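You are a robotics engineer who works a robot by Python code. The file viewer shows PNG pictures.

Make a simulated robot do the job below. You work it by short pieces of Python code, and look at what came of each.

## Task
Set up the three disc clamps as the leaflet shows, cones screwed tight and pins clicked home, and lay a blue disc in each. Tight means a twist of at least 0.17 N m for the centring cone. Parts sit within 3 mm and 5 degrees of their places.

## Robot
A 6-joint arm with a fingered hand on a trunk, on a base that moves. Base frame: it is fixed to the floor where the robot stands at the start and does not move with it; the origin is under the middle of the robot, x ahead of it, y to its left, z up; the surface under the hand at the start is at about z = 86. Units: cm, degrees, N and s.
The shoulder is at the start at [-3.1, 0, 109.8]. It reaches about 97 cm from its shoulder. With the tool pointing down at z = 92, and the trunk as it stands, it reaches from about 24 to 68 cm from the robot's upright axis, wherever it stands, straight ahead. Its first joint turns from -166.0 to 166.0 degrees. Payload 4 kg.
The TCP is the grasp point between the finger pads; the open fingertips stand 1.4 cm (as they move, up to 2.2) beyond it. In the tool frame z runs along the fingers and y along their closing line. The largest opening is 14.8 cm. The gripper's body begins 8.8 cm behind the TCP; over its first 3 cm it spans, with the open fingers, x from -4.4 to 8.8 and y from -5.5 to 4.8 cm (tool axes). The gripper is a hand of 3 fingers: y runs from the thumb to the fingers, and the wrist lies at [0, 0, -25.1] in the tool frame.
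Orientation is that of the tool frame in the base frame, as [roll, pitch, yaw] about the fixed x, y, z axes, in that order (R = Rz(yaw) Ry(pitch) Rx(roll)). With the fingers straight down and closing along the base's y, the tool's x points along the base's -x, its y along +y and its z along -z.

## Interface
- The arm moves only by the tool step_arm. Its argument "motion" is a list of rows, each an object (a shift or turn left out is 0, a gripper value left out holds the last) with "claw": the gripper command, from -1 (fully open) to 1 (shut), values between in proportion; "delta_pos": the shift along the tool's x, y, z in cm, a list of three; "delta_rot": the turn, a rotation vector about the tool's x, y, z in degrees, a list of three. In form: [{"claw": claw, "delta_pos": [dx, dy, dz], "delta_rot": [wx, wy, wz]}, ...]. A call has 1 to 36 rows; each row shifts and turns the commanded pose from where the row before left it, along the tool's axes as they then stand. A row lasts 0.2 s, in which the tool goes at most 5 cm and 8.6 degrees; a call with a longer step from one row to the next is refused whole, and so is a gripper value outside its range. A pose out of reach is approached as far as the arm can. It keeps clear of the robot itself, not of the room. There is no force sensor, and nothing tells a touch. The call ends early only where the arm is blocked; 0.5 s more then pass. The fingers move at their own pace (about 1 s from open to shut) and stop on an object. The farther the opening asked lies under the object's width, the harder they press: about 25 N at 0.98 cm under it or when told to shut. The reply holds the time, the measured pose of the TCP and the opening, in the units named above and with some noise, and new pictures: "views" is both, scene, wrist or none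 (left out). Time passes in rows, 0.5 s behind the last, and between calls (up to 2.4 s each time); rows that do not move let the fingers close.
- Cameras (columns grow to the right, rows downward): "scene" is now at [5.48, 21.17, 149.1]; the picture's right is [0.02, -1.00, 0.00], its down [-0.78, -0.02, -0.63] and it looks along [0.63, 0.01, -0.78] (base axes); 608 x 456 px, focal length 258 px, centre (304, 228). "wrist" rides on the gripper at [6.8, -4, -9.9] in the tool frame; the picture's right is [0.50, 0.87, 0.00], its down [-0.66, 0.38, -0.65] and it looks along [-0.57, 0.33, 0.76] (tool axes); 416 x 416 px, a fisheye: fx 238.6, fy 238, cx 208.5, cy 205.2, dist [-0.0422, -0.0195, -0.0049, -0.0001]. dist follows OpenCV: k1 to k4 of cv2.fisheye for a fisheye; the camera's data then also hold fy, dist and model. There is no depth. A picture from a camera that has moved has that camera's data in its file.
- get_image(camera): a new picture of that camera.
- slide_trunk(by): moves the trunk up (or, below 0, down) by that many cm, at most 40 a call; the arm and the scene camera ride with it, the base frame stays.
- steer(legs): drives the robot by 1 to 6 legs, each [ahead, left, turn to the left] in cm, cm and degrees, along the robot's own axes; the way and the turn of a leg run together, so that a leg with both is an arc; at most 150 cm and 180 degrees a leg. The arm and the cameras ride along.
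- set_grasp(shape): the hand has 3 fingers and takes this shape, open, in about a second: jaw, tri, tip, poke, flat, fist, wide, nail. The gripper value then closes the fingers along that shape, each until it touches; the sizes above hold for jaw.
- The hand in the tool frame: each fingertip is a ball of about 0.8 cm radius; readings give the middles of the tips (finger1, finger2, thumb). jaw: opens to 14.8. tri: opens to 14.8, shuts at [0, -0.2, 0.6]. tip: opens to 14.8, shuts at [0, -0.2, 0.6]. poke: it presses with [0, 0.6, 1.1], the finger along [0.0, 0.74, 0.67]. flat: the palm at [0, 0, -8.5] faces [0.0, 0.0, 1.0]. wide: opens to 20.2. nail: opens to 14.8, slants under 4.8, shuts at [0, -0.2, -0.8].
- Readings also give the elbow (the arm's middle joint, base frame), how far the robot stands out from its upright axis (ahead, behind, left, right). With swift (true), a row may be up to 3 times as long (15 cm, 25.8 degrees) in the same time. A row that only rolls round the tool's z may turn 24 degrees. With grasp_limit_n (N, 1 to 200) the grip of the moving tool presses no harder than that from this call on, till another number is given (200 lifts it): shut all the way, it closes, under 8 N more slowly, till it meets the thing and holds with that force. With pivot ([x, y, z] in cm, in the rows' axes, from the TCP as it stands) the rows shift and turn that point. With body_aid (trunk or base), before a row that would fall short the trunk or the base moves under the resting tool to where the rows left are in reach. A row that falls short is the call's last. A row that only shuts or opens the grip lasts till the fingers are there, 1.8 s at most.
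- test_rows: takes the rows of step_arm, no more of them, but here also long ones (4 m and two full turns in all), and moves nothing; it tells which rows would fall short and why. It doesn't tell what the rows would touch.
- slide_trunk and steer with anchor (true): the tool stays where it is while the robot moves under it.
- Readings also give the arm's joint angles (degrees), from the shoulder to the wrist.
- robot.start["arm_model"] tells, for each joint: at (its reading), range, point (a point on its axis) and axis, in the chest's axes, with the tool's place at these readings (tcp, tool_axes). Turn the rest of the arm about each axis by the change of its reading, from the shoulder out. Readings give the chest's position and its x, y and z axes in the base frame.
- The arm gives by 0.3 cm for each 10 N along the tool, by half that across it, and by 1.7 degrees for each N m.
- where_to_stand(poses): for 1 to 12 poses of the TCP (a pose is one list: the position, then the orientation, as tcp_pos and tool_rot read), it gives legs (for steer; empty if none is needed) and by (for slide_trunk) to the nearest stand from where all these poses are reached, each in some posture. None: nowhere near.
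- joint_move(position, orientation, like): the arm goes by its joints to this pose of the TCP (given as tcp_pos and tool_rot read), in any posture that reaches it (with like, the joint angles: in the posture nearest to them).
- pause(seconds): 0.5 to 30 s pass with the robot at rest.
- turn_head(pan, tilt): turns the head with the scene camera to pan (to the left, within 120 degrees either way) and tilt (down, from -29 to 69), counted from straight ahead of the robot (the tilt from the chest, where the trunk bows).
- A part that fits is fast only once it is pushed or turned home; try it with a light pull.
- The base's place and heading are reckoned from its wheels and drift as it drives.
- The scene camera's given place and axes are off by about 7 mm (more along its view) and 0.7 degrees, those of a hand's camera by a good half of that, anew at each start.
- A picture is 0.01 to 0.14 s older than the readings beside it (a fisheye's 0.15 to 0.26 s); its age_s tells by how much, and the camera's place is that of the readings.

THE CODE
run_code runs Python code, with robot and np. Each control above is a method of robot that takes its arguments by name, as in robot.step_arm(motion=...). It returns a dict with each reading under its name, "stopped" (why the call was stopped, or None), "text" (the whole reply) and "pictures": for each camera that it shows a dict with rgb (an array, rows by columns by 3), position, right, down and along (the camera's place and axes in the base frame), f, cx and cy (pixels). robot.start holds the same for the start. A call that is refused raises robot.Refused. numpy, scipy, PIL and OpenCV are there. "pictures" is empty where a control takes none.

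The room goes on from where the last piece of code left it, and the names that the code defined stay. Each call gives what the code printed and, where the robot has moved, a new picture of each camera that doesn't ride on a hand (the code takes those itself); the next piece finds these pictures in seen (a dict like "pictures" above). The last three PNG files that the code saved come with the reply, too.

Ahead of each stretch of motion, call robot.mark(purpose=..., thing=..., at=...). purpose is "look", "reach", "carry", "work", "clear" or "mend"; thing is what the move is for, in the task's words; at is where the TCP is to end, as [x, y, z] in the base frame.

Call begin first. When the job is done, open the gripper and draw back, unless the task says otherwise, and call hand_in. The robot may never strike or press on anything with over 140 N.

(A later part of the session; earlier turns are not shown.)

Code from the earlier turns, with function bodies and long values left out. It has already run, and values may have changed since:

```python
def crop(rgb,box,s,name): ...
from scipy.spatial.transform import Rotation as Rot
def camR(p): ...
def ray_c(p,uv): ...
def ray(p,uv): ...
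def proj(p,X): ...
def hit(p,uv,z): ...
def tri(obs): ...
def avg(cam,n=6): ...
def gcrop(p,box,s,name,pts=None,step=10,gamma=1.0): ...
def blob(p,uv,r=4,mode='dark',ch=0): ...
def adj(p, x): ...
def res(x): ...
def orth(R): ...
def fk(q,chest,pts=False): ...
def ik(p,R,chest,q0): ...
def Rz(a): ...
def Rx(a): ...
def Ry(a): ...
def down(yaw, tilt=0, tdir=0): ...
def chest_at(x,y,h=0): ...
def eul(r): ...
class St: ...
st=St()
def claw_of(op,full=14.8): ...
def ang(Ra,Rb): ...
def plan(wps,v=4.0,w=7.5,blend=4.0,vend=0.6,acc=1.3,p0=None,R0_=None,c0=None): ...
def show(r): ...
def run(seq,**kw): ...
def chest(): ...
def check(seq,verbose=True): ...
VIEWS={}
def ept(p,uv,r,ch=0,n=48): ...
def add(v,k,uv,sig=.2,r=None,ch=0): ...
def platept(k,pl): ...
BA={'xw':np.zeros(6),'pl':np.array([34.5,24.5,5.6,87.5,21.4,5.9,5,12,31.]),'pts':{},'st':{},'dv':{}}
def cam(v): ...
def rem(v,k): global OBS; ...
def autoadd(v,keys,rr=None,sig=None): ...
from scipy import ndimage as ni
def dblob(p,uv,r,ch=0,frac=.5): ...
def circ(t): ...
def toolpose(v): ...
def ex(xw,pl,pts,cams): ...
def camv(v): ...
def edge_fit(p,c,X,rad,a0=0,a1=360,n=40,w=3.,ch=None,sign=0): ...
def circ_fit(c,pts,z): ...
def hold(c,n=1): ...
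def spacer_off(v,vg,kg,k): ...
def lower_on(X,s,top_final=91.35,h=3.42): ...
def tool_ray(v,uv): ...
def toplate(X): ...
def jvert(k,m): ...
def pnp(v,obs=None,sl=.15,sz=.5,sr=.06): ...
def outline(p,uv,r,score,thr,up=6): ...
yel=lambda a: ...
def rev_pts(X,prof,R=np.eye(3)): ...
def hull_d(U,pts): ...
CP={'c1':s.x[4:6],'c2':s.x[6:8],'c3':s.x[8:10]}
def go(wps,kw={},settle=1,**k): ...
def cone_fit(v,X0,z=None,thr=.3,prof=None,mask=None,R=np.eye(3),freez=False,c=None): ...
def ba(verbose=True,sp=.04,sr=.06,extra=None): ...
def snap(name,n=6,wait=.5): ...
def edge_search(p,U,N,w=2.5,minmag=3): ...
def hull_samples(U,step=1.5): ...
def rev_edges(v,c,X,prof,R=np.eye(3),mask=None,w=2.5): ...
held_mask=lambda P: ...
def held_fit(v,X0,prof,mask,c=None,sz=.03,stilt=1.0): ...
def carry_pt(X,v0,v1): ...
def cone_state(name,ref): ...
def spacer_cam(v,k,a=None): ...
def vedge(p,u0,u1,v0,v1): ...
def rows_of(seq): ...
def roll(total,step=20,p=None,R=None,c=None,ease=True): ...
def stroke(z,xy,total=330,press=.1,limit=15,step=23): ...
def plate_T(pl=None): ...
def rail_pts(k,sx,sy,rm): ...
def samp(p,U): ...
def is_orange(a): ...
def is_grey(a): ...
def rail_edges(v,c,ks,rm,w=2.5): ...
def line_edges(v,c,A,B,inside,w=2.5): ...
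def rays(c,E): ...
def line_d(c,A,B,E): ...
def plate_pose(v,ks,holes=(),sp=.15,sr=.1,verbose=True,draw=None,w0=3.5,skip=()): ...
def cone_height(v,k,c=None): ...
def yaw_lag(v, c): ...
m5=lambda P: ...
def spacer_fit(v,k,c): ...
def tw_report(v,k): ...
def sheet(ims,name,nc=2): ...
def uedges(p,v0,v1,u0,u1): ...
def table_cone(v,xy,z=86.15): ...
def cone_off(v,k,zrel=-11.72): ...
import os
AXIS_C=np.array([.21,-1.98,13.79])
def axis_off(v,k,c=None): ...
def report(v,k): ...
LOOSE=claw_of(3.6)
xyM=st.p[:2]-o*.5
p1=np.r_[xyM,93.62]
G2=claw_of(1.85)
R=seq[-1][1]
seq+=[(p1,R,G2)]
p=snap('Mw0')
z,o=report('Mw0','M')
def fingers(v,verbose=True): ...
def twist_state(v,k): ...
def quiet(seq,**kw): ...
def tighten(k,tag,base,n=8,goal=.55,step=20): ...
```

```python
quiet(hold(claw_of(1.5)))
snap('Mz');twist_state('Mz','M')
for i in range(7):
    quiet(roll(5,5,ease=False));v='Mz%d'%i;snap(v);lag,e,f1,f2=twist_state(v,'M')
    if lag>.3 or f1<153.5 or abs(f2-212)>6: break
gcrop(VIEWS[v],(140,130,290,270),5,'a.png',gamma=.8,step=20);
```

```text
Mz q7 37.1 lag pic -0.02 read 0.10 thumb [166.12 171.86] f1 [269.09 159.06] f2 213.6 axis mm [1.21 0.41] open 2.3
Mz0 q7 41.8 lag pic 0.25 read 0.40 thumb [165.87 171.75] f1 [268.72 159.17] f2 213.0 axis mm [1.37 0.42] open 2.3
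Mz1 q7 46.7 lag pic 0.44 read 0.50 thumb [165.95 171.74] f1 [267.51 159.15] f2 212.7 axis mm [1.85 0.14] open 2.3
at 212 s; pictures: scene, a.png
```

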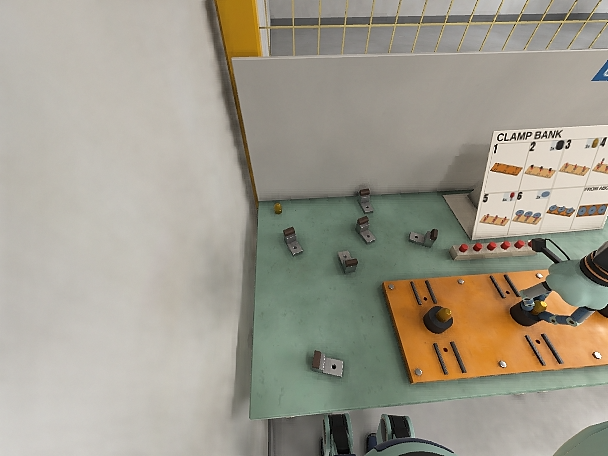

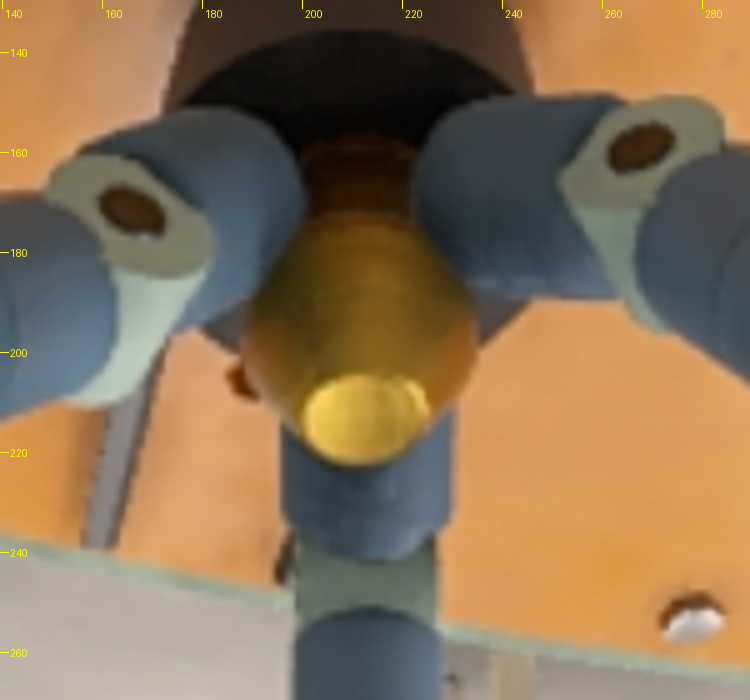

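```python
p0=st.p.copy()
robot.mark(purpose='clear',thing='centring cone 2',at=[p0[0],p0[1],100])
r=run(hold(claw_of(4.2)))
snap('Mrel');c=plate_pose('Mrel','M',verbose=False,sr=.3,sp=.3);print('released lag',yaw_lag('Mrel',c))
c3,E=table_cone('c2_pre',CP['c3']);print(toplate(np.r_[c3,86]))
robot.mark(purpose='reach',thing='centring cone 3',at=[c3[0],c3[1],88.1])
Rp=down(-84.5,8,18)
r=go([(p0+[0,0,7],st.R@Rz(-8),None),((c3[0]-3,c3[1]-2,99),down(-88,8,18),None),((c3[0]-.6,c3[1]-.2,93.3),Rp,claw_of(3.7))],blend=4,v=4.5,w=8,settle=0)
p=snap('c3_pre');print(st.r['text'])
c3,E=table_cone('c3_pre',c3);print(toplate(np.r_[c3,86]))
gcrop(p,(0,0,416,416),3,'a.png',step=20,gamma=.8,pts=E)
```

```text
t 212.6 tcp [34.73, 25.09, 93.49] err [-0.14 -0.13 -0.08] roterr [ 0.2  -0.03  0.2 ] open 4.37 q [43.9, 17.3, 0.0, 116.2, 9.6, 40.6, 47.0] stopped None
released lag 0.016916226960556505
c2_pre [68.24 84.98] med 0.32
[39.1  56.19 86.  ]
rows 21 maxerr 0.00 qmin [-25.91   6.62   0.    47.92  -5.44  42.28  21.91] qmax [ 44.26  52.21   0.   116.49   9.14  64.02  46.25] qend [-25.91  52.21   0.    47.92  -5.44  64.02  21.91]
t 217.7 tcp [67.65, 84.73, 93.08] err [ 0.01 -0.05 -0.22] roterr [-0.02 -0.09 -0.42] open 3.55 q [-25.9, 52.1, 0.0, 48.3, -5.6, 63.8, 22.4] stopped None
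clock: 218.2
tcp_pos: [67.66, 84.73, 93.13]
tool_rot: [172.1, -1.6, 95.2]
opening: 3.55
shape: jaw
fingertips: [[2.34, 1.33, 0.63], [-2.38, 1.45, 0.66], [0.0, -2.61, 0.61]]
joint angles: [-25.9, 52.0, 0.0, 48.4, -5.6, 63.7, 22.4]
elbow: [33.66, 68.54, 125.32]
trunk travel left (down, up): [-25.0, 6.7]
robot x, y, heading: [5.59, 54.96, 0.4]
stands out: [66.3, 29.3, 38.6, 26.0]
chest position: [-0.55, 54.61, 110.43]
chest axes: [[0.988, -0.0001, -0.1542], [0.0001, 1.0, 0.0], [0.1542, 0.0, 0.988]]
head pan, tilt: [1.2, 51.1]
c3_pre [68.16 85.25] med 0.59
[39.04 56.46 86.  ]
at 218 s; pictures: scene, a.png
```

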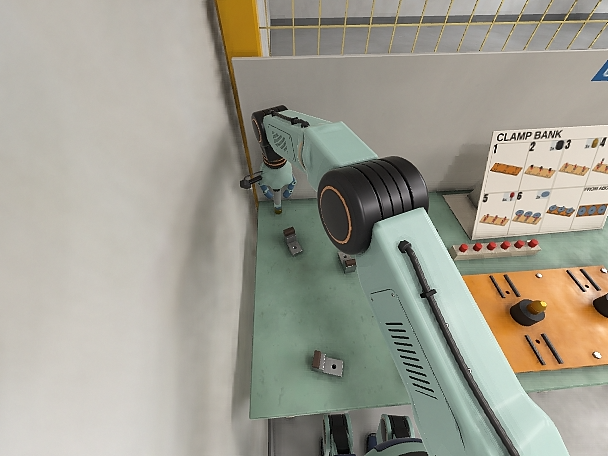

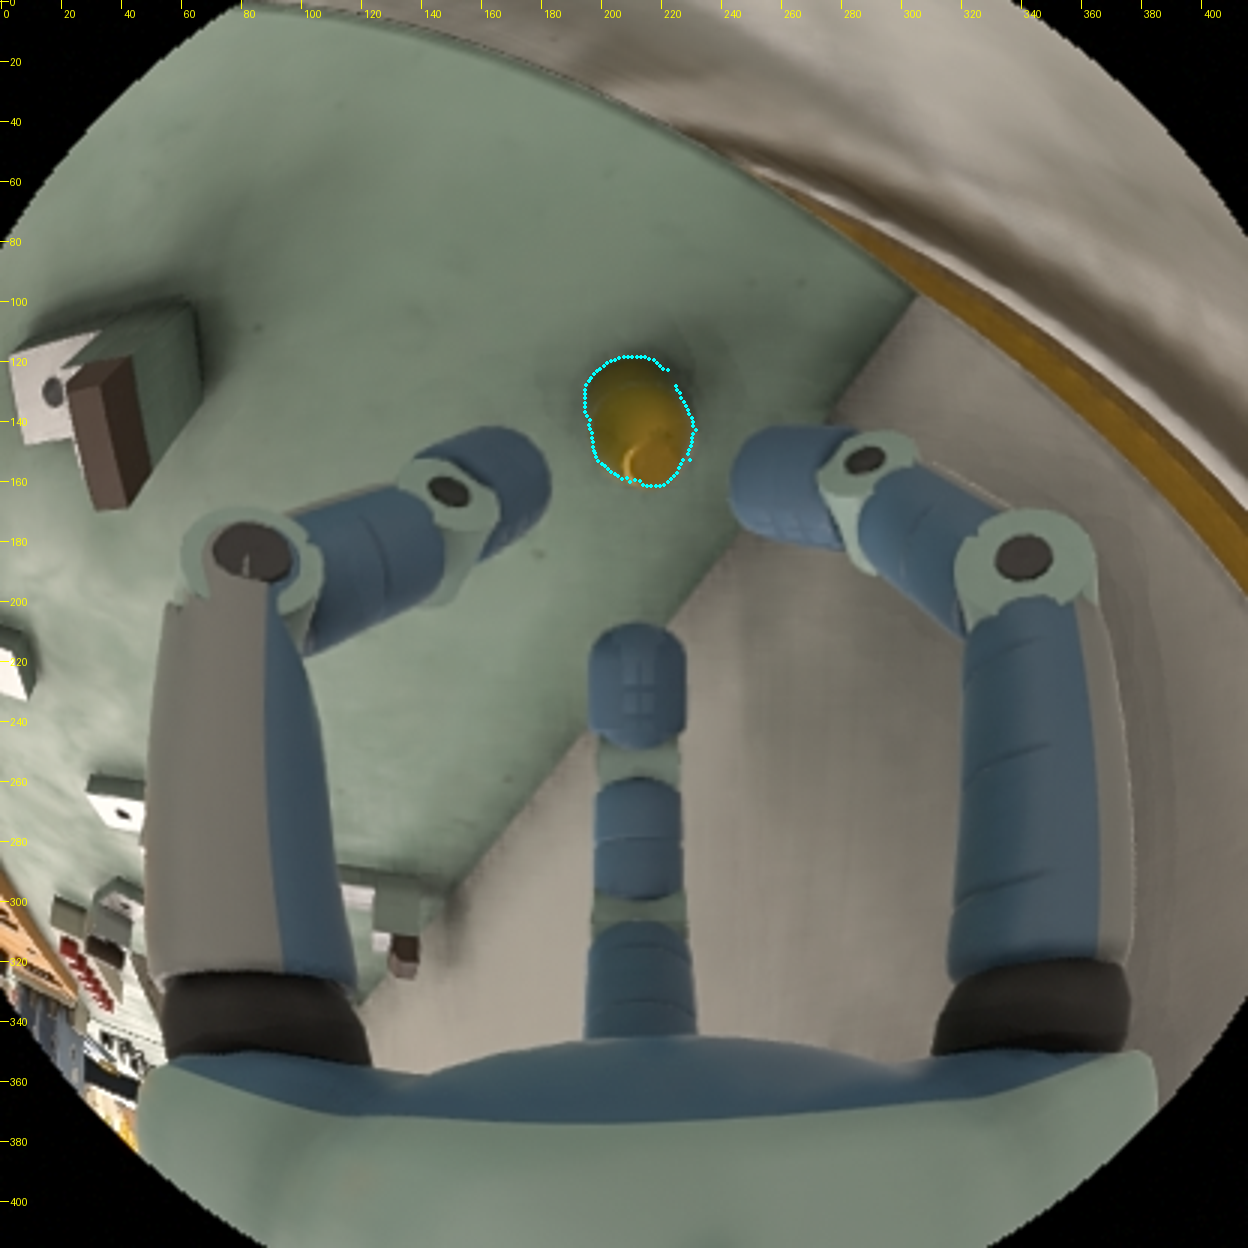

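```python
c=cam('c3_pre')
for uv in [(304,98),(277,138),(243,180),(224,204),(193,244),(152,296)]: X=hit(c,uv,86.15);print(toplate(X))
for t in (0,1,2,3,4):
    print(t,ik(np.r_[c3,88.15],down(-84.5,t,20),chest(),st.r['joint angles']))
```

```text
[44.06 62.84 86.15]
[44.28 58.62 86.15]
[44.12 53.67 86.15]
[44.07 50.47 86.15]
[44.09 43.86 86.15]
[44.15 29.24 86.15]
0 (array([-25.43,  73.6 ,   0.  ,  12.08,  -3.81,  86.04,  19.91]), np.float64(0.1421472139886271))
1 (array([-25.46,  69.25,   0.  ,  21.12,  -3.95,  80.63,  20.27]), np.float64(2.864027671766104e-13))
2 (array([-25.49,  66.15,   0.  ,  27.58,  -4.11,  76.29,  20.56]), np.float64(6.50006312329645e-12))
3 (array([-25.52,  64.  ,   0.  ,  32.06,  -4.27,  72.97,  20.8 ]), np.float64(8.590514633106866e-11))
4 (array([-25.55,  62.26,   0.  ,  35.71,  -4.44,  70.08,  21.02]), np.float64(1.833068692862838e-14))
at 218 s; pictures: none, as the robot has not moved
```

```python
Rg=down(-84.5,3,20)
seq=plan([((c3[0]-.2,c3[1]-.05,90.5),down(-84.5,5,20),claw_of(3.5)),((c3[0]-.02,c3[1],88.2),Rg,claw_of(3.4))],v=2.0);assert check(seq)
seq.append((seq[-1][0],seq[-1][1],claw_of(1.85)))
r=run(seq,grasp_limit_n=200);print(r['fingertips'])
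p=snap('c3_grasp',wait=0);fingers('c3_grasp');gcrop(p,(150,110,275,240),5,'c.png',gamma=.7)
assert 1.7<r['opening']<2.7
sR=platept('studR',BA['pl'])
robot.mark(purpose='carry',thing='centring cone 3',at=[sR[0],sR[1],93.9])
Rs=Rz(12+84.5)@Rg
r=go([((c3[0]-1.2,c3[1]-.5,93),down(-84.5,6,20),None),((60,74,100),Rz(20)@Rg,None),((46,35,101.5),Rz(65)@Rg,None),((sR[0]+.5,sR[1]+1,101),Rs,None),((sR[0],sR[1],97.6),Rs,None)],blend=7,v=4.6,w=8,settle=0)
p=snap('Rc_hi');fingers('Rc_hi')
X,s,c=cone_off('Rc_hi','R',86.15-cam('c3_grasp')['position'][2])
```

```text
rows 4 maxerr 0.00 qmin [-25.85  54.61   0.    32.2   -5.1   65.88  20.81] qmax [-25.53  63.89   0.    44.82  -4.27  72.94  21.66] qend [-25.53  63.89   0.    32.2   -4.27  72.94  20.81]
t 220.5 tcp [68.04, 85.21, 88.0] err [-0.1  -0.04 -0.2 ] roterr [ 0.15  0.02 -0.02] open 2.13 q [-25.5, 63.7, 0.0, 32.6, -4.1, 72.7, 20.7] stopped None
[[1.7, 0.92, 0.62], [-1.74, 0.91, 0.63], [-0.05, -1.72, 0.48]]
c3_grasp thumb [164.82 170.39] f1 [271.91 158.7 ] f2 u 211.99 capdist 107.1
rows 25 maxerr 0.00 qmin [ -25.79   13.51    0.     36.84   -4.7    54.08 -162.84] qmax [ 57.65  60.72   0.   103.55   8.99  70.76  21.45] qend [  57.65   40.18    0.     69.81    8.38   68.46 -162.84]
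t 226.0 tcp [36.53, 4.26, 97.31] err [-0.23 -0.12 -0.29] roterr [ 0.12 -0.13 -0.42] open 2.06 q [57.9, 40.2, 0.0, 70.0, 8.6, 68.3, -162.9] stopped None
Rc_hi thumb [166.94 171.07] f1 [270.37 159.38] f2 u 211.22 capdist 103.4
plate_pose Rc_hi [ 0.    0.06  0.01  0.01 -0.31 -0.04] n 185 160 med 0.21 []
held Rc_hi [36.65  4.61 95.34  0.06  0.23] rms px 0.48 72
off [-0.11  0.22  2.52] cam in cmd [ 6.7  -3.89 -9.61]
at 226 s; pictures: scene, c.png, a.png, b.png
```

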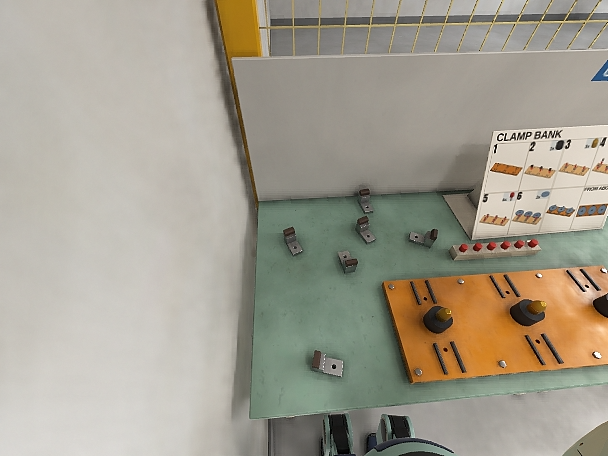

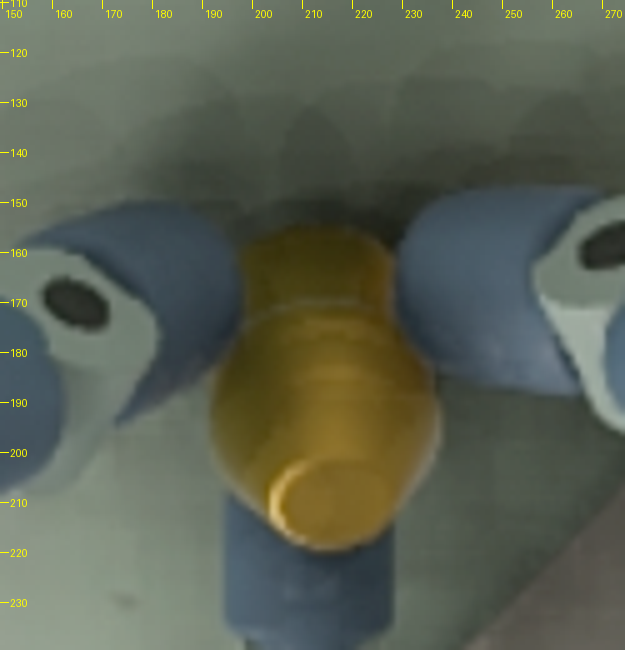

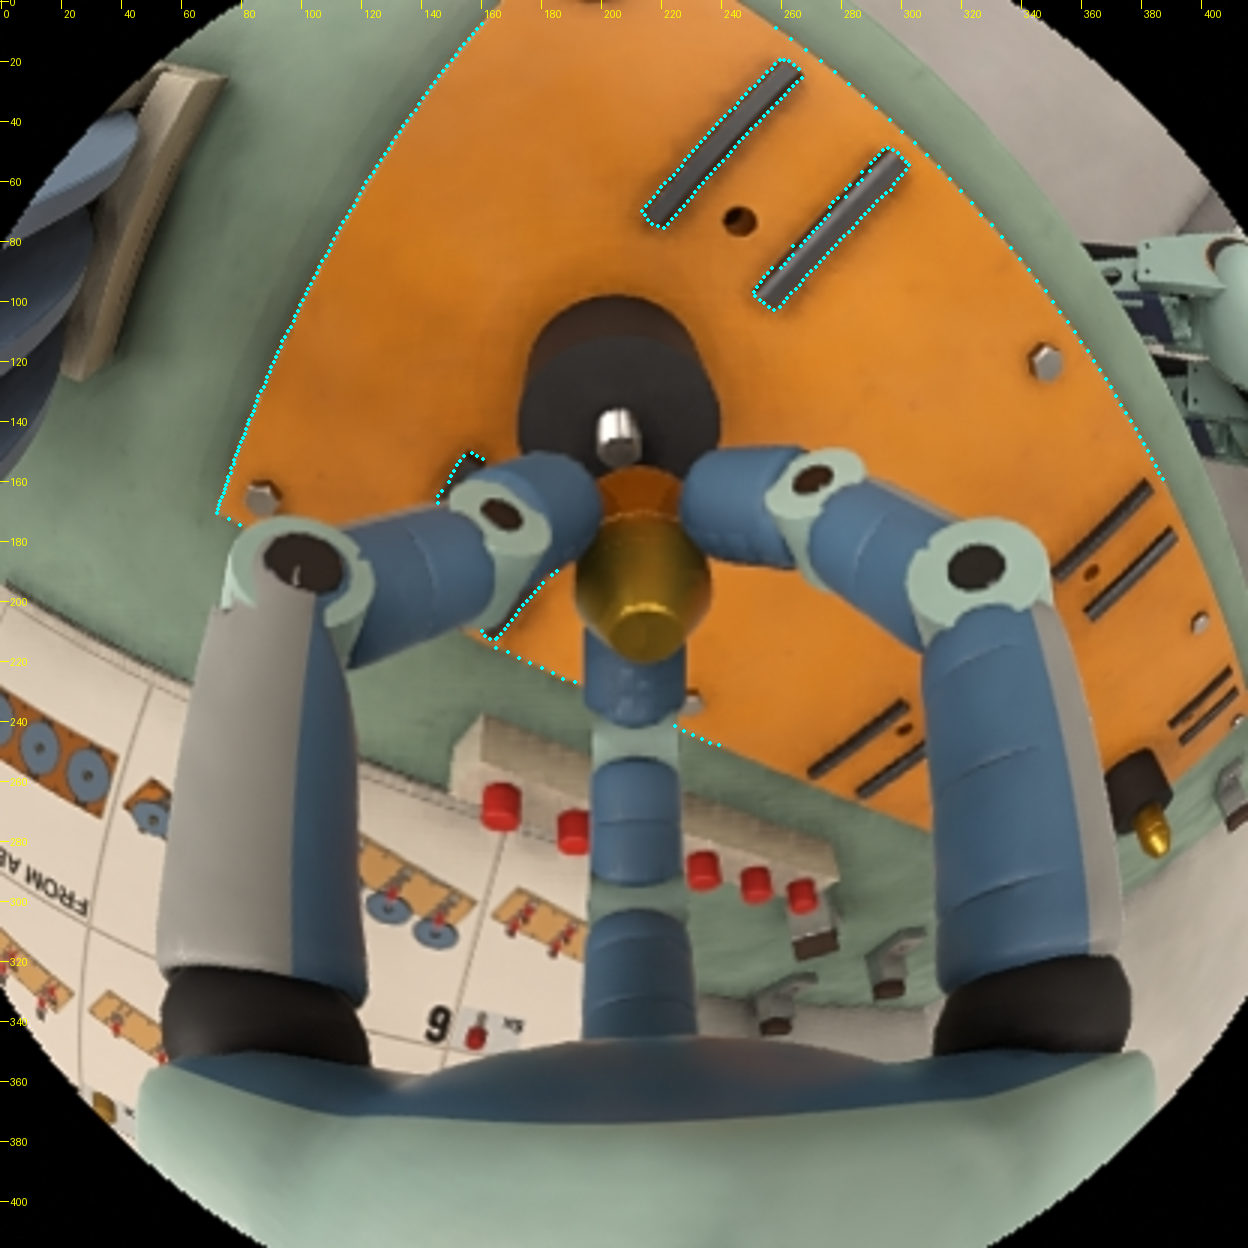

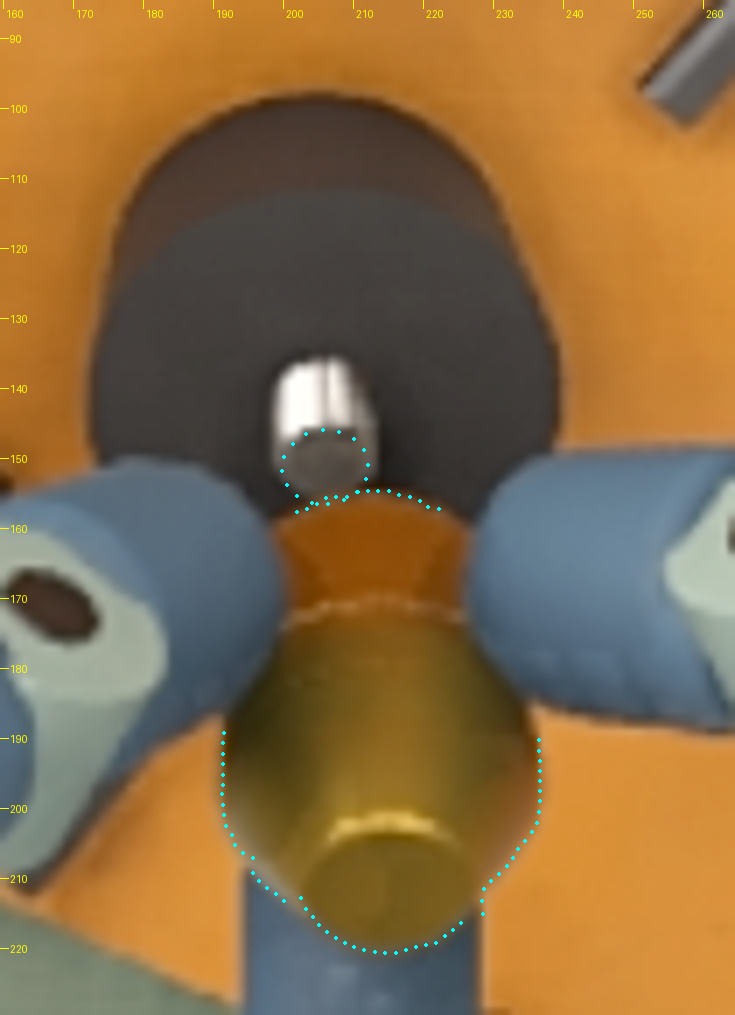

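```python
ZREL=86.15-cam('c3_grasp')['position'][2];print(ZREL)
p0=st.p+[.11,-.21,0]
r=run([(p0-[0,0,z],st.R,st.claw) for z in (.6,1.5,2.1)])
p=snap('Rc_lo');X,s,c=cone_off('Rc_lo','R',ZREL);os.remove('a.png')
d=(s-X)[:2]
if np.linalg.norm(d)<.2:
    p0=st.p+np.r_[d*.8,0];gap=X[2]-s[2]
    r=run([(p0-[0,0,z],st.R,st.claw) for z in (gap*.5,gap,gap+.3,gap+.55,gap+.85)])
    p=snap('Rc_on');cone_height('Rc_on','R',plate_pose('Rc_on','R',verbose=False,sr=.3,sp=.2));show(st.r);gcrop(p,(150,110,275,240),7,'a.png',gamma=.8)
```

```text
-11.73772090537885
t 227.3 tcp [36.69, 4.23, 95.24] err [-0.18  0.06 -0.26] roterr [ 0.12 -0.13 -0.42] open 2.09 q [57.6, 41.8, 0.0, 70.6, 8.7, 66.2, -163.0] stopped None
plate_pose Rc_lo [-0.04  0.07 -0.04  0.03 -0.24 -0.04] n 209 170 med 0.23 []
held Rc_lo [36.78  4.47 93.27  0.53  0.74] rms px 0.59 73
off [0.03 0.09 0.45] cam in cmd [ 6.68 -3.85 -9.64]
t 229.1 tcp [36.75, 4.26, 94.19] err [-0.09  0.16 -0.01] roterr [ 0.12 -0.13 -0.42] open 2.09 q [57.5, 42.6, 0.0, 71.2, 8.8, 64.7, -163.1] stopped None
Rc_on cone bottom z 92.232 cam [ 31.31  -1.38 103.84] given [ 31.2   -1.45 103.9 ] yaw corr -0.04
t 229.6 tcp [36.75, 4.25, 94.19] err [-0.09  0.15 -0.01] roterr [ 0.12 -0.13 -0.42] open 2.09 q [57.5, 42.6, 0.0, 71.2, 8.8, 64.7, -163.1] stopped None
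at 230 s; pictures: scene, b.png, a.png
```

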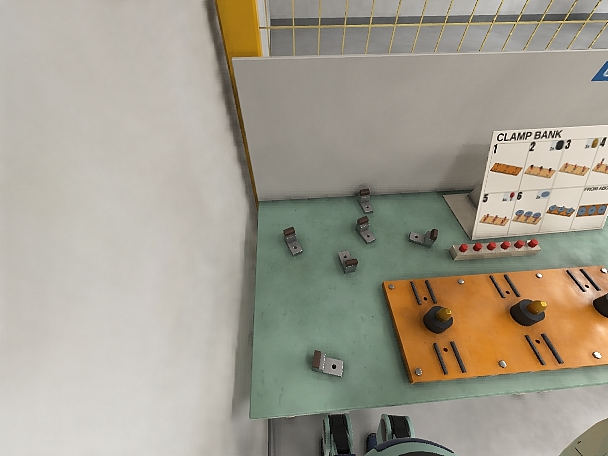

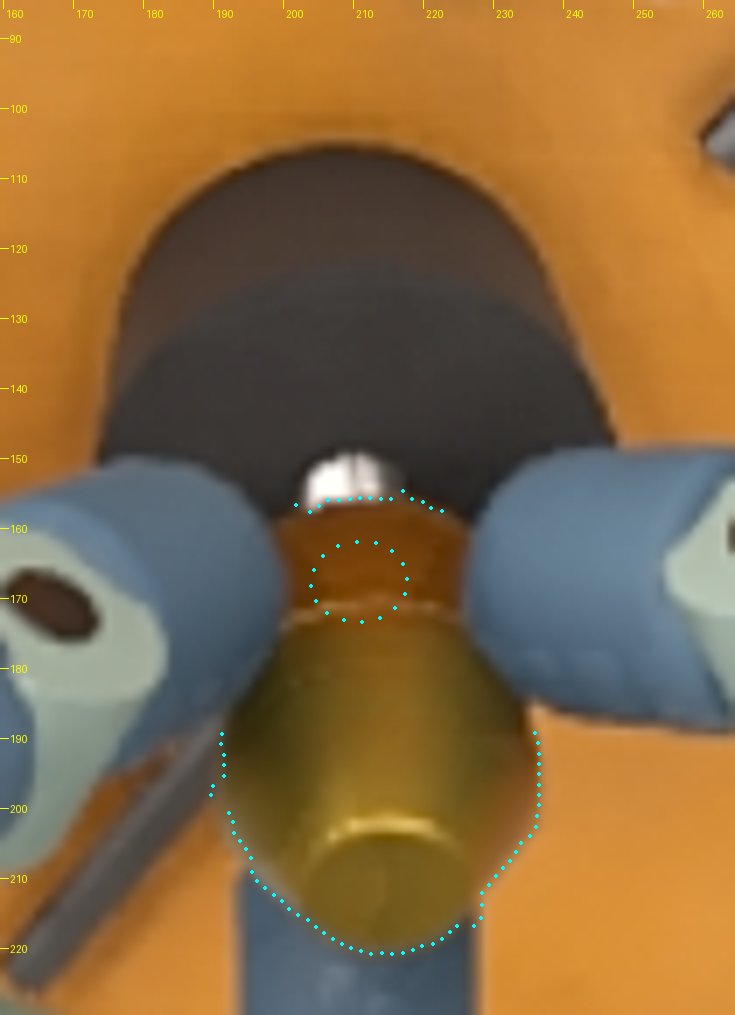

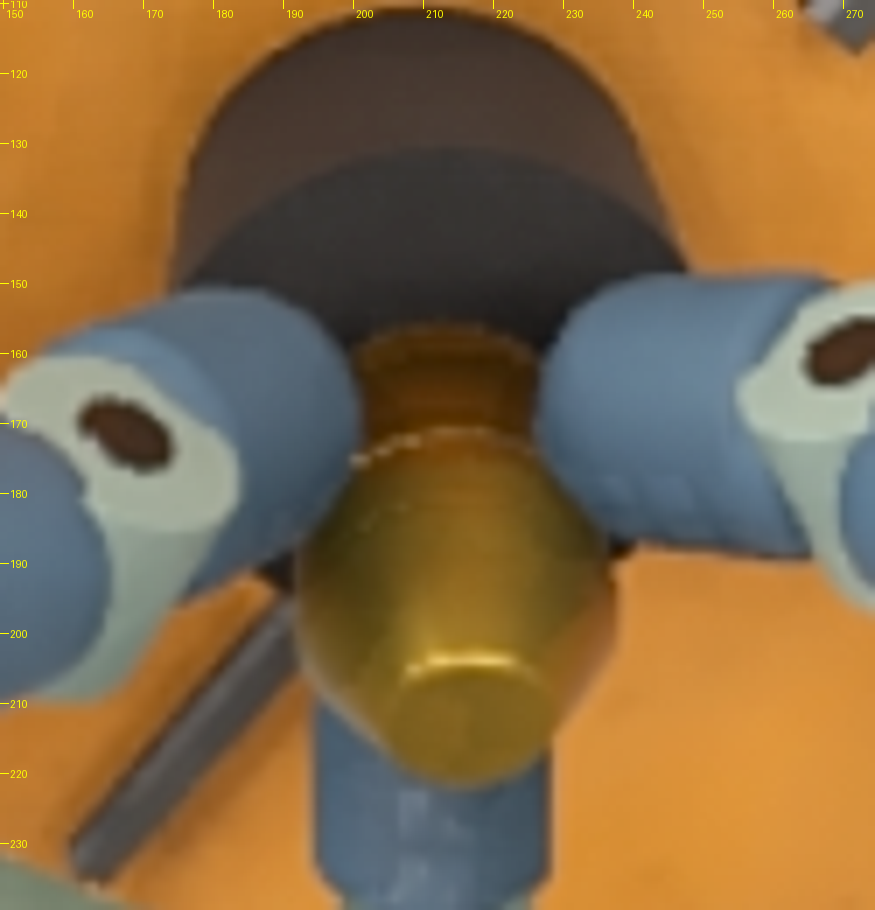

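```python
robot.mark(purpose='work',thing='centring cone 3',at=[36.76,4.38,93.4])
p1=st.p-[0,0,.1];seq=[]
for i in range(1,11):
    t=3*min(1,(10-i)/4);seq.append((p1,Rz(-8*i+96.5)@down(-84.5,t,20),st.claw))
seq+=roll(247,23,p=p1,R=seq[-1][1])
assert check(seq)
r=run(seq)
p=snap('Rc_t1');z,o=report('Rc_t1','R');show(st.r)
GRIP=claw_of(1.85)
xyR=st.p[:2]-o*.8
if z<92.17:
    r=stroke(93.9,xyR,press=.12,limit=200)
    p=snap('Rc_t2');z,o=report('Rc_t2','R');show(st.r)
gcrop(p,(150,110,275,240),7,'a.png',gamma=.8)
```

```text
rows 22 maxerr 0.00 qmin [  57.16   40.75    0.     70.93    8.61   59.87 -155.47] qmax [ 58.15  42.84   0.    74.83  11.17  64.66 163.81] qend [ 57.16  40.75   0.    74.83   8.61  59.87 163.81]
t 234.4 tcp [36.76, 4.21, 93.85] err [-0.08  0.11 -0.25] roterr [ 0.07 -0.35  0.1 ] open 2.09 q [57.4, 40.6, 0.0, 75.2, 9.1, 59.7, 163.3] stopped None
Rc_t1 cone bottom z 92.122 cam [ 34.96  -3.09 103.79] given [ 35.    -3.14 103.8 ] yaw corr -0.15
   yaw lag -0.12
Rc_t1 thumb [166.74 171.37] f1 [269.75 160.32] f2 u 211.12 capdist 103.0
hand axis off [-0.14 -1.41] mm
t 234.9 tcp [36.76, 4.21, 93.85] err [-0.08  0.11 -0.25] roterr [ 0.07 -0.35  0.1 ] open 2.13 q [57.4, 40.6, 0.0, 75.2, 9.1, 59.7, 163.3] stopped None
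t 240.6 tcp [36.81, 4.25, 93.69] err [-0.04  0.03 -0.21] roterr [ 0.32 -0.02  0.1 ] open 2.03 q [57.2, 40.7, 0.0, 75.4, 8.9, 59.5, -166.6] stopped None
t 244.5 tcp [36.75, 4.23, 93.55] err [-0.1   0.01 -0.23] roterr [ 0.14 -0.28 -0.2 ] open 2.22 q [57.3, 40.8, 0.0, 75.5, 9.0, 59.1, 163.6] stopped None
Rc_t2 cone bottom z 91.978 cam [ 34.93  -3.04 103.41] given [ 34.94  -3.16 103.41] yaw corr -0.10
   yaw lag -0.29
Rc_t2 thumb [166.23 171.28] f1 [270.11 160.26] f2 u 211.61 capdist 103.9
hand axis off [-0.24 -1.26] mm
t 245.0 tcp [36.75, 4.23, 93.55] err [-0.1   0.01 -0.23] roterr [ 0.07 -0.21 -0.2 ] open 2.07 q [57.3, 40.8, 0.0, 75.5, 9.0, 59.1, 163.6] stopped None
at 245 s; pictures: scene, a.png
```

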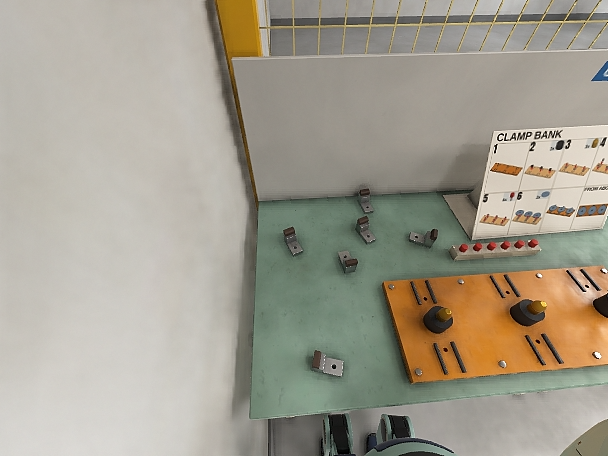

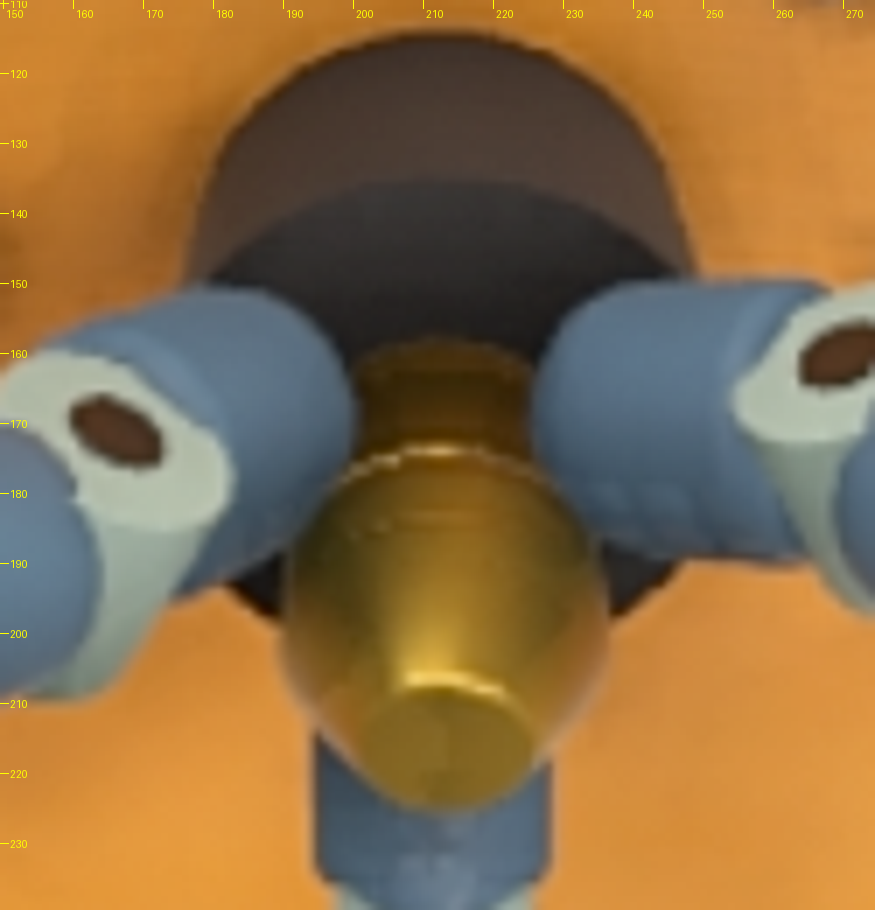

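```python
xyR=st.p[:2]-o*.9
r=stroke(93.85,xyR,press=.12,limit=200)
r=stroke(93.72,xyR,press=.12,limit=200)
p=snap('Rc_t4');z,o=report('Rc_t4','R')
assert 91.64<z<91.74
xyR=st.p[:2]-o*.7
p1=np.r_[xyR,93.65];R=st.R.copy()
seq=[(st.p.copy(),R,LOOSE),(p1,R,LOOSE)]+roll(-300,23.5,p=p1,R=R,c=LOOSE);R=seq[-1][1]
seq+=[(p1,R,GRIP)]
r=run(seq)
r=run([(p1-[0,0,.05],R,GRIP)]+roll(145,21,p=p1-[0,0,.05]))
p=snap('Rw0');z,o=report('Rw0','R');twist_state('Rw0','R')
gcrop(p,(140,130,290,270),5,'a.png',gamma=.8,step=20);
```

```text
t 250.6 tcp [36.87, 4.3, 93.65] err [-0.01 -0.03 -0.2 ] roterr [-0.26 -0.17 -0.1 ] open 2.07 q [57.1, 40.3, 0.0, 76.1, 8.7, 58.7, -166.2] stopped None
t 254.5 tcp [36.86, 4.39, 93.54] err [-0.02  0.06 -0.19] roterr [ 0.07 -0.07  0.1 ] open 2.05 q [57.1, 40.7, 0.0, 75.6, 8.8, 59.2, 163.7] stopped None
t 260.4 tcp [36.77, 4.36, 93.43] err [-0.11  0.03 -0.29] roterr [-0.1  -0.03 -0.2 ] open 2.2 q [57.1, 40.7, 0.0, 75.8, 8.7, 58.9, -166.1] stopped None
t 264.8 tcp [36.73, 4.42, 93.42] err [-0.15  0.09 -0.18] roterr [ 0.14 -0.28 -0.1 ] open 2.2 q [57.2, 40.6, 0.0, 76.1, 9.0, 58.6, 163.5] stopped None
Rc_t4 cone bottom z 91.713 cam [ 34.9   -2.96 103.3 ] given [ 34.85  -3.19 103.38] yaw corr -0.07
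   yaw lag -0.17
Rc_t4 thumb [165.45 170.97] f1 [269.06 160.2 ] f2 u 211.56 capdist 103.6
hand axis off [-0.5  -0.63] mm
t 270.8 tcp [36.8, 4.41, 93.68] err [-0.11  0.04  0.03] roterr [ 0.02 -0.32  0.1 ] open 2.27 q [57.1, 40.5, 0.0, 76.1, 8.9, 58.7, -136.5] stopped None
t 273.1 tcp [36.82, 4.36, 93.46] err [-0.09 -0.01 -0.14] roterr [ 0.03  0.22 -0.4 ] open 2.26 q [57.0, 40.8, 0.0, 75.6, 8.6, 59.2, 9.1] stopped None
Rw0 cone bottom z 91.592 cam [ 41.52  10.24 103.33] given [ 41.49  10.38 103.44] yaw corr -0.05
   yaw lag -0.26
Rw0 thumb [163.25 170.35] f1 [269.21 159.4 ] f2 u 212.62 capdist 106.0
hand axis off [ 0.48 -0.51] mm
Rw0 q7 8.9 lag pic -0.26 read -0.00 thumb [163.25 170.35] f1 [269.21 159.4 ] f2 212.6 axis mm [ 0.48 -0.51] open 2.26
at 274 s; pictures: scene, a.png
```

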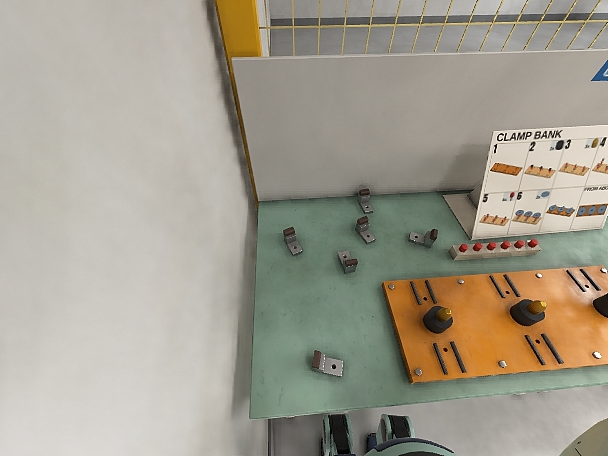

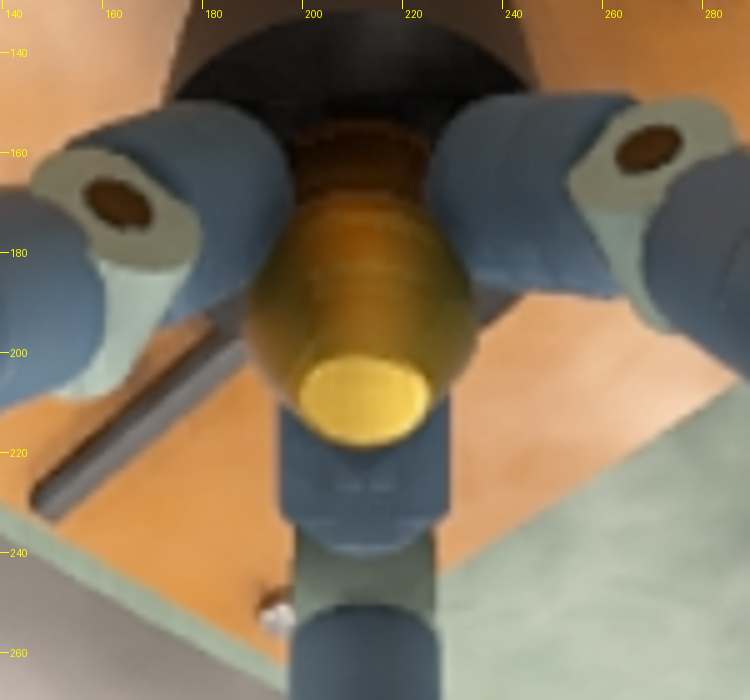

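```python
quiet(hold(claw_of(1.5)))
step=12
for i in range(12):
    quiet(roll(step,6,ease=False));v='Rz%d'%i;snap(v);lag,e,f1,f2=twist_state(v,'R')
    if (lag+e)/2>.38 or f1<154 or abs(f2-212)>5.5: break
    step=5 if (lag>-.05 or f1<158.2) else 12
gcrop(VIEWS[v],(140,130,290,270),5,'a.png',gamma=.8,step=20);
```

```text
Rz0 q7 20.9 lag pic -0.14 read 0.10 thumb [165.04 171.55] f1 [269.04 159.92] f2 212.4 axis mm [ 0.76 -0.14] open 2.23
Rz1 q7 32.6 lag pic 0.12 read 0.10 thumb [164.66 171.32] f1 [268.4  158.61] f2 213.5 axis mm [ 0.3  -0.32] open 2.25
Rz2 q7 37.4 lag pic 0.37 read 0.40 thumb [165.02 171.58] f1 [268.81 158.93] f2 213.4 axis mm [ 0.33 -0.05] open 2.25
at 278 s; pictures: scene, a.png
```

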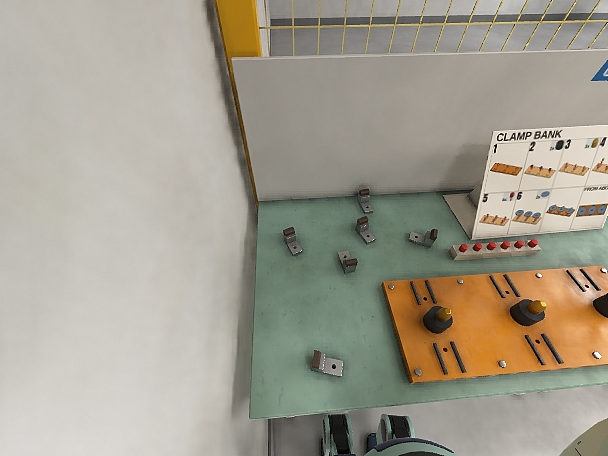

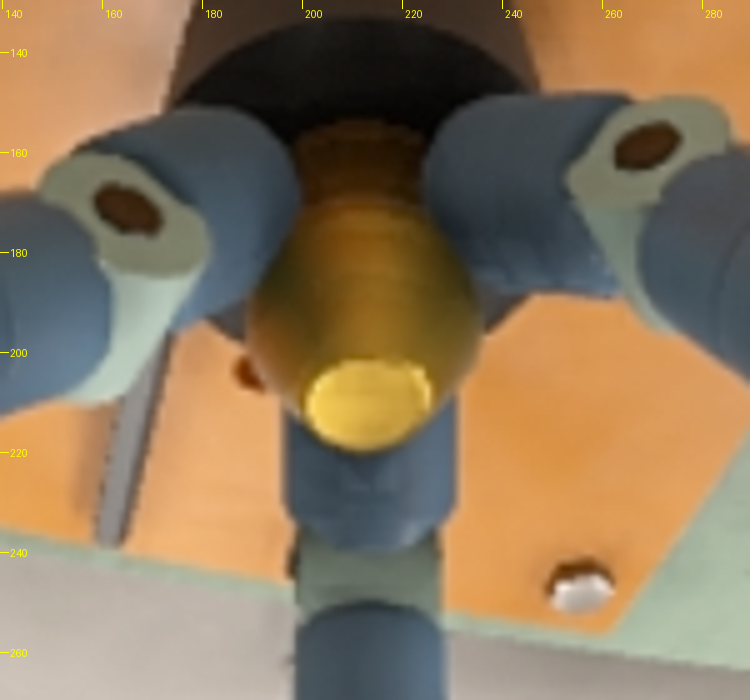

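```python
quiet(roll(5,5,ease=False));snap('Rz3');lag,e,f1,f2=twist_state('Rz3','R')
if lag<.5 and f1>155.5 and abs(f2-212)<4:
    quiet(roll(4,5,ease=False));snap('Rz4');lag,e,f1,f2=twist_state('Rz4','R')
if lag>.45:
    robot.mark(purpose='clear',thing='centring cone 3',at=[st.p[0],st.p[1],100])
    r=run(hold(claw_of(4.2)))
    snap('Rrel');c=plate_pose('Rrel','R',verbose=False,sr=.3,sp=.3);print('released lag',yaw_lag('Rrel',c));show(st.r)
    gcrop(VIEWS['Rrel'],(140,100,290,250),6,'a.png',gamma=.7,step=20);
```

```text
Rz3 q7 42.3 lag pic 0.48 read 0.50 thumb [164.92 171.5 ] f1 [268.56 158.66] f2 213.4 axis mm [ 0.45 -0.08] open 2.24
Rz4 q7 46.3 lag pic 0.46 read 0.50 thumb [164.94 171.53] f1 [268.17 158.89] f2 213.6 axis mm [ 0.88 -0.2 ] open 2.24
t 281.6 tcp [36.84, 4.43, 93.46] err [-0.07  0.06 -0.14] roterr [-0.03 -0.1  -0.  ] open 4.28 q [57.0, 40.7, 0.0, 75.8, 8.7, 58.9, 46.8] stopped None
released lag 0.01693931350298919
t 282.1 tcp [36.84, 4.43, 93.47] err [-0.07  0.06 -0.13] roterr [-0.03 -0.1  -0.  ] open 4.28 q [57.0, 40.7, 0.0, 75.8, 8.7, 58.9, 46.8] stopped None
at 282 s; pictures: scene, a.png
```

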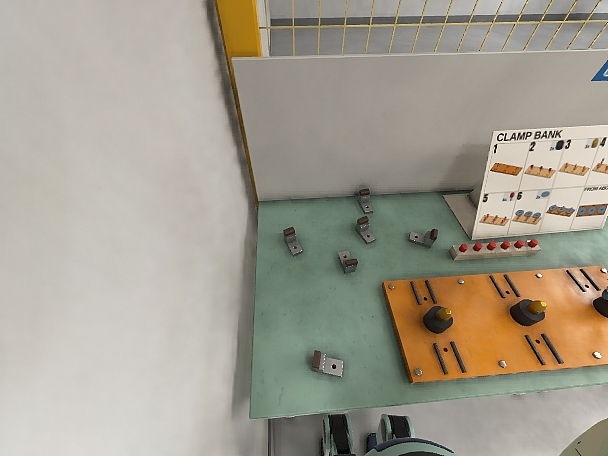

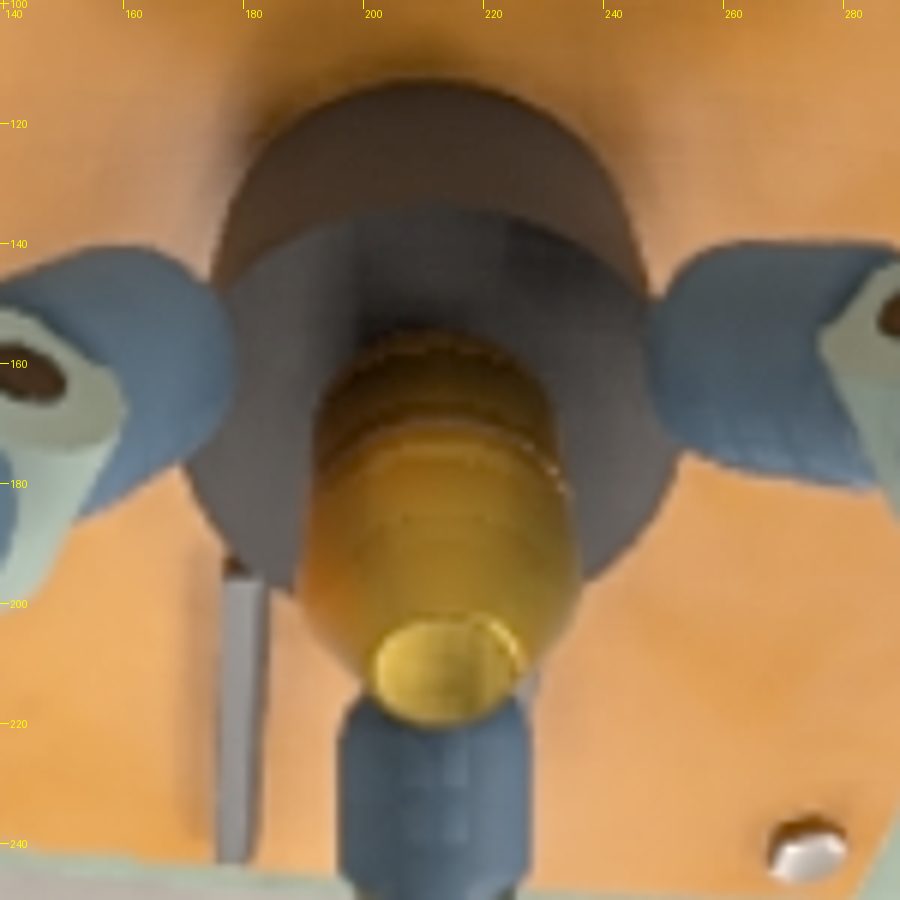

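```python
p0=st.p.copy()
robot.mark(purpose='mend',thing='centring cone 1',at=[32.72,46.2,93.5])
r=go([(p0+[0,0,7],st.R@Rz(-8),None),((32.75,46.15,100.5),down(-125),None),((32.75,46.15,93.7),down(-125),None)],blend=4,v=4.5,w=8,settle=0,vend=.4)
snap('Ly');o=axis_off('Ly','L');twist_state('Ly','L')
p1=st.p-np.r_[o,0]
quiet([(p1,st.R,st.claw),(p1,st.R,claw_of(1.5))])
for i in range(10):
    quiet(roll(8 if i==0 else 5,5,ease=False));v='Ly%d'%i;snap(v);lag,e,f1,f2=twist_state(v,'L')
    if lag>.27 or f1<154 or abs(f2-212)>5.5: break
gcrop(VIEWS[v],(140,130,290,270),5,'a.png',gamma=.8,step=20);
```

```text
rows 16 maxerr 0.00 qmin [16.46 -6.32  0.   73.72  3.99 31.71 13.41] qmax [ 57.36  39.9    0.   138.56   8.55  65.25  45.62] qend [ 16.46   1.31   0.   138.56   4.77  31.71  14.66]
t 285.8 tcp [32.62, 46.08, 93.52] err [-0.13 -0.07 -0.18] roterr [-0.09 -0.3  -0.1 ] open 4.3 q [16.5, 1.0, 0.0, 138.9, 4.8, 31.4, 14.7] stopped None
hand axis off [-0.63 -0.01] mm
Ly q7 14.7 lag pic -0.23 read -0.10 thumb [164.21 172.61] f1 [272.27 165.24] f2 212.0 axis mm [-0.57 -0.02] open 4.3
Ly0 q7 22.4 lag pic 0.01 read 0.10 thumb [165.45 171.47] f1 [270.74 158.43] f2 212.7 axis mm [-0.2   0.17] open 2.3
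Ly1 q7 27.5 lag pic -0.15 read -0.00 thumb [166.53 172.23] f1 [270.4  157.79] f2 214.1 axis mm [-0.57  0.08] open 2.29
Ly2 q7 32.1 lag pic 0.27 read 0.50 thumb [166.43 172.16] f1 [269.67 158.36] f2 214.1 axis mm [-0.36  0.22] open 2.28
Ly3 q7 36.8 lag pic 0.58 read 0.80 thumb [166.49 172.2 ] f1 [270.28 159.43] f2 213.8 axis mm [-0.39  0.43] open 2.28
at 293 s; pictures: scene, a.png
```

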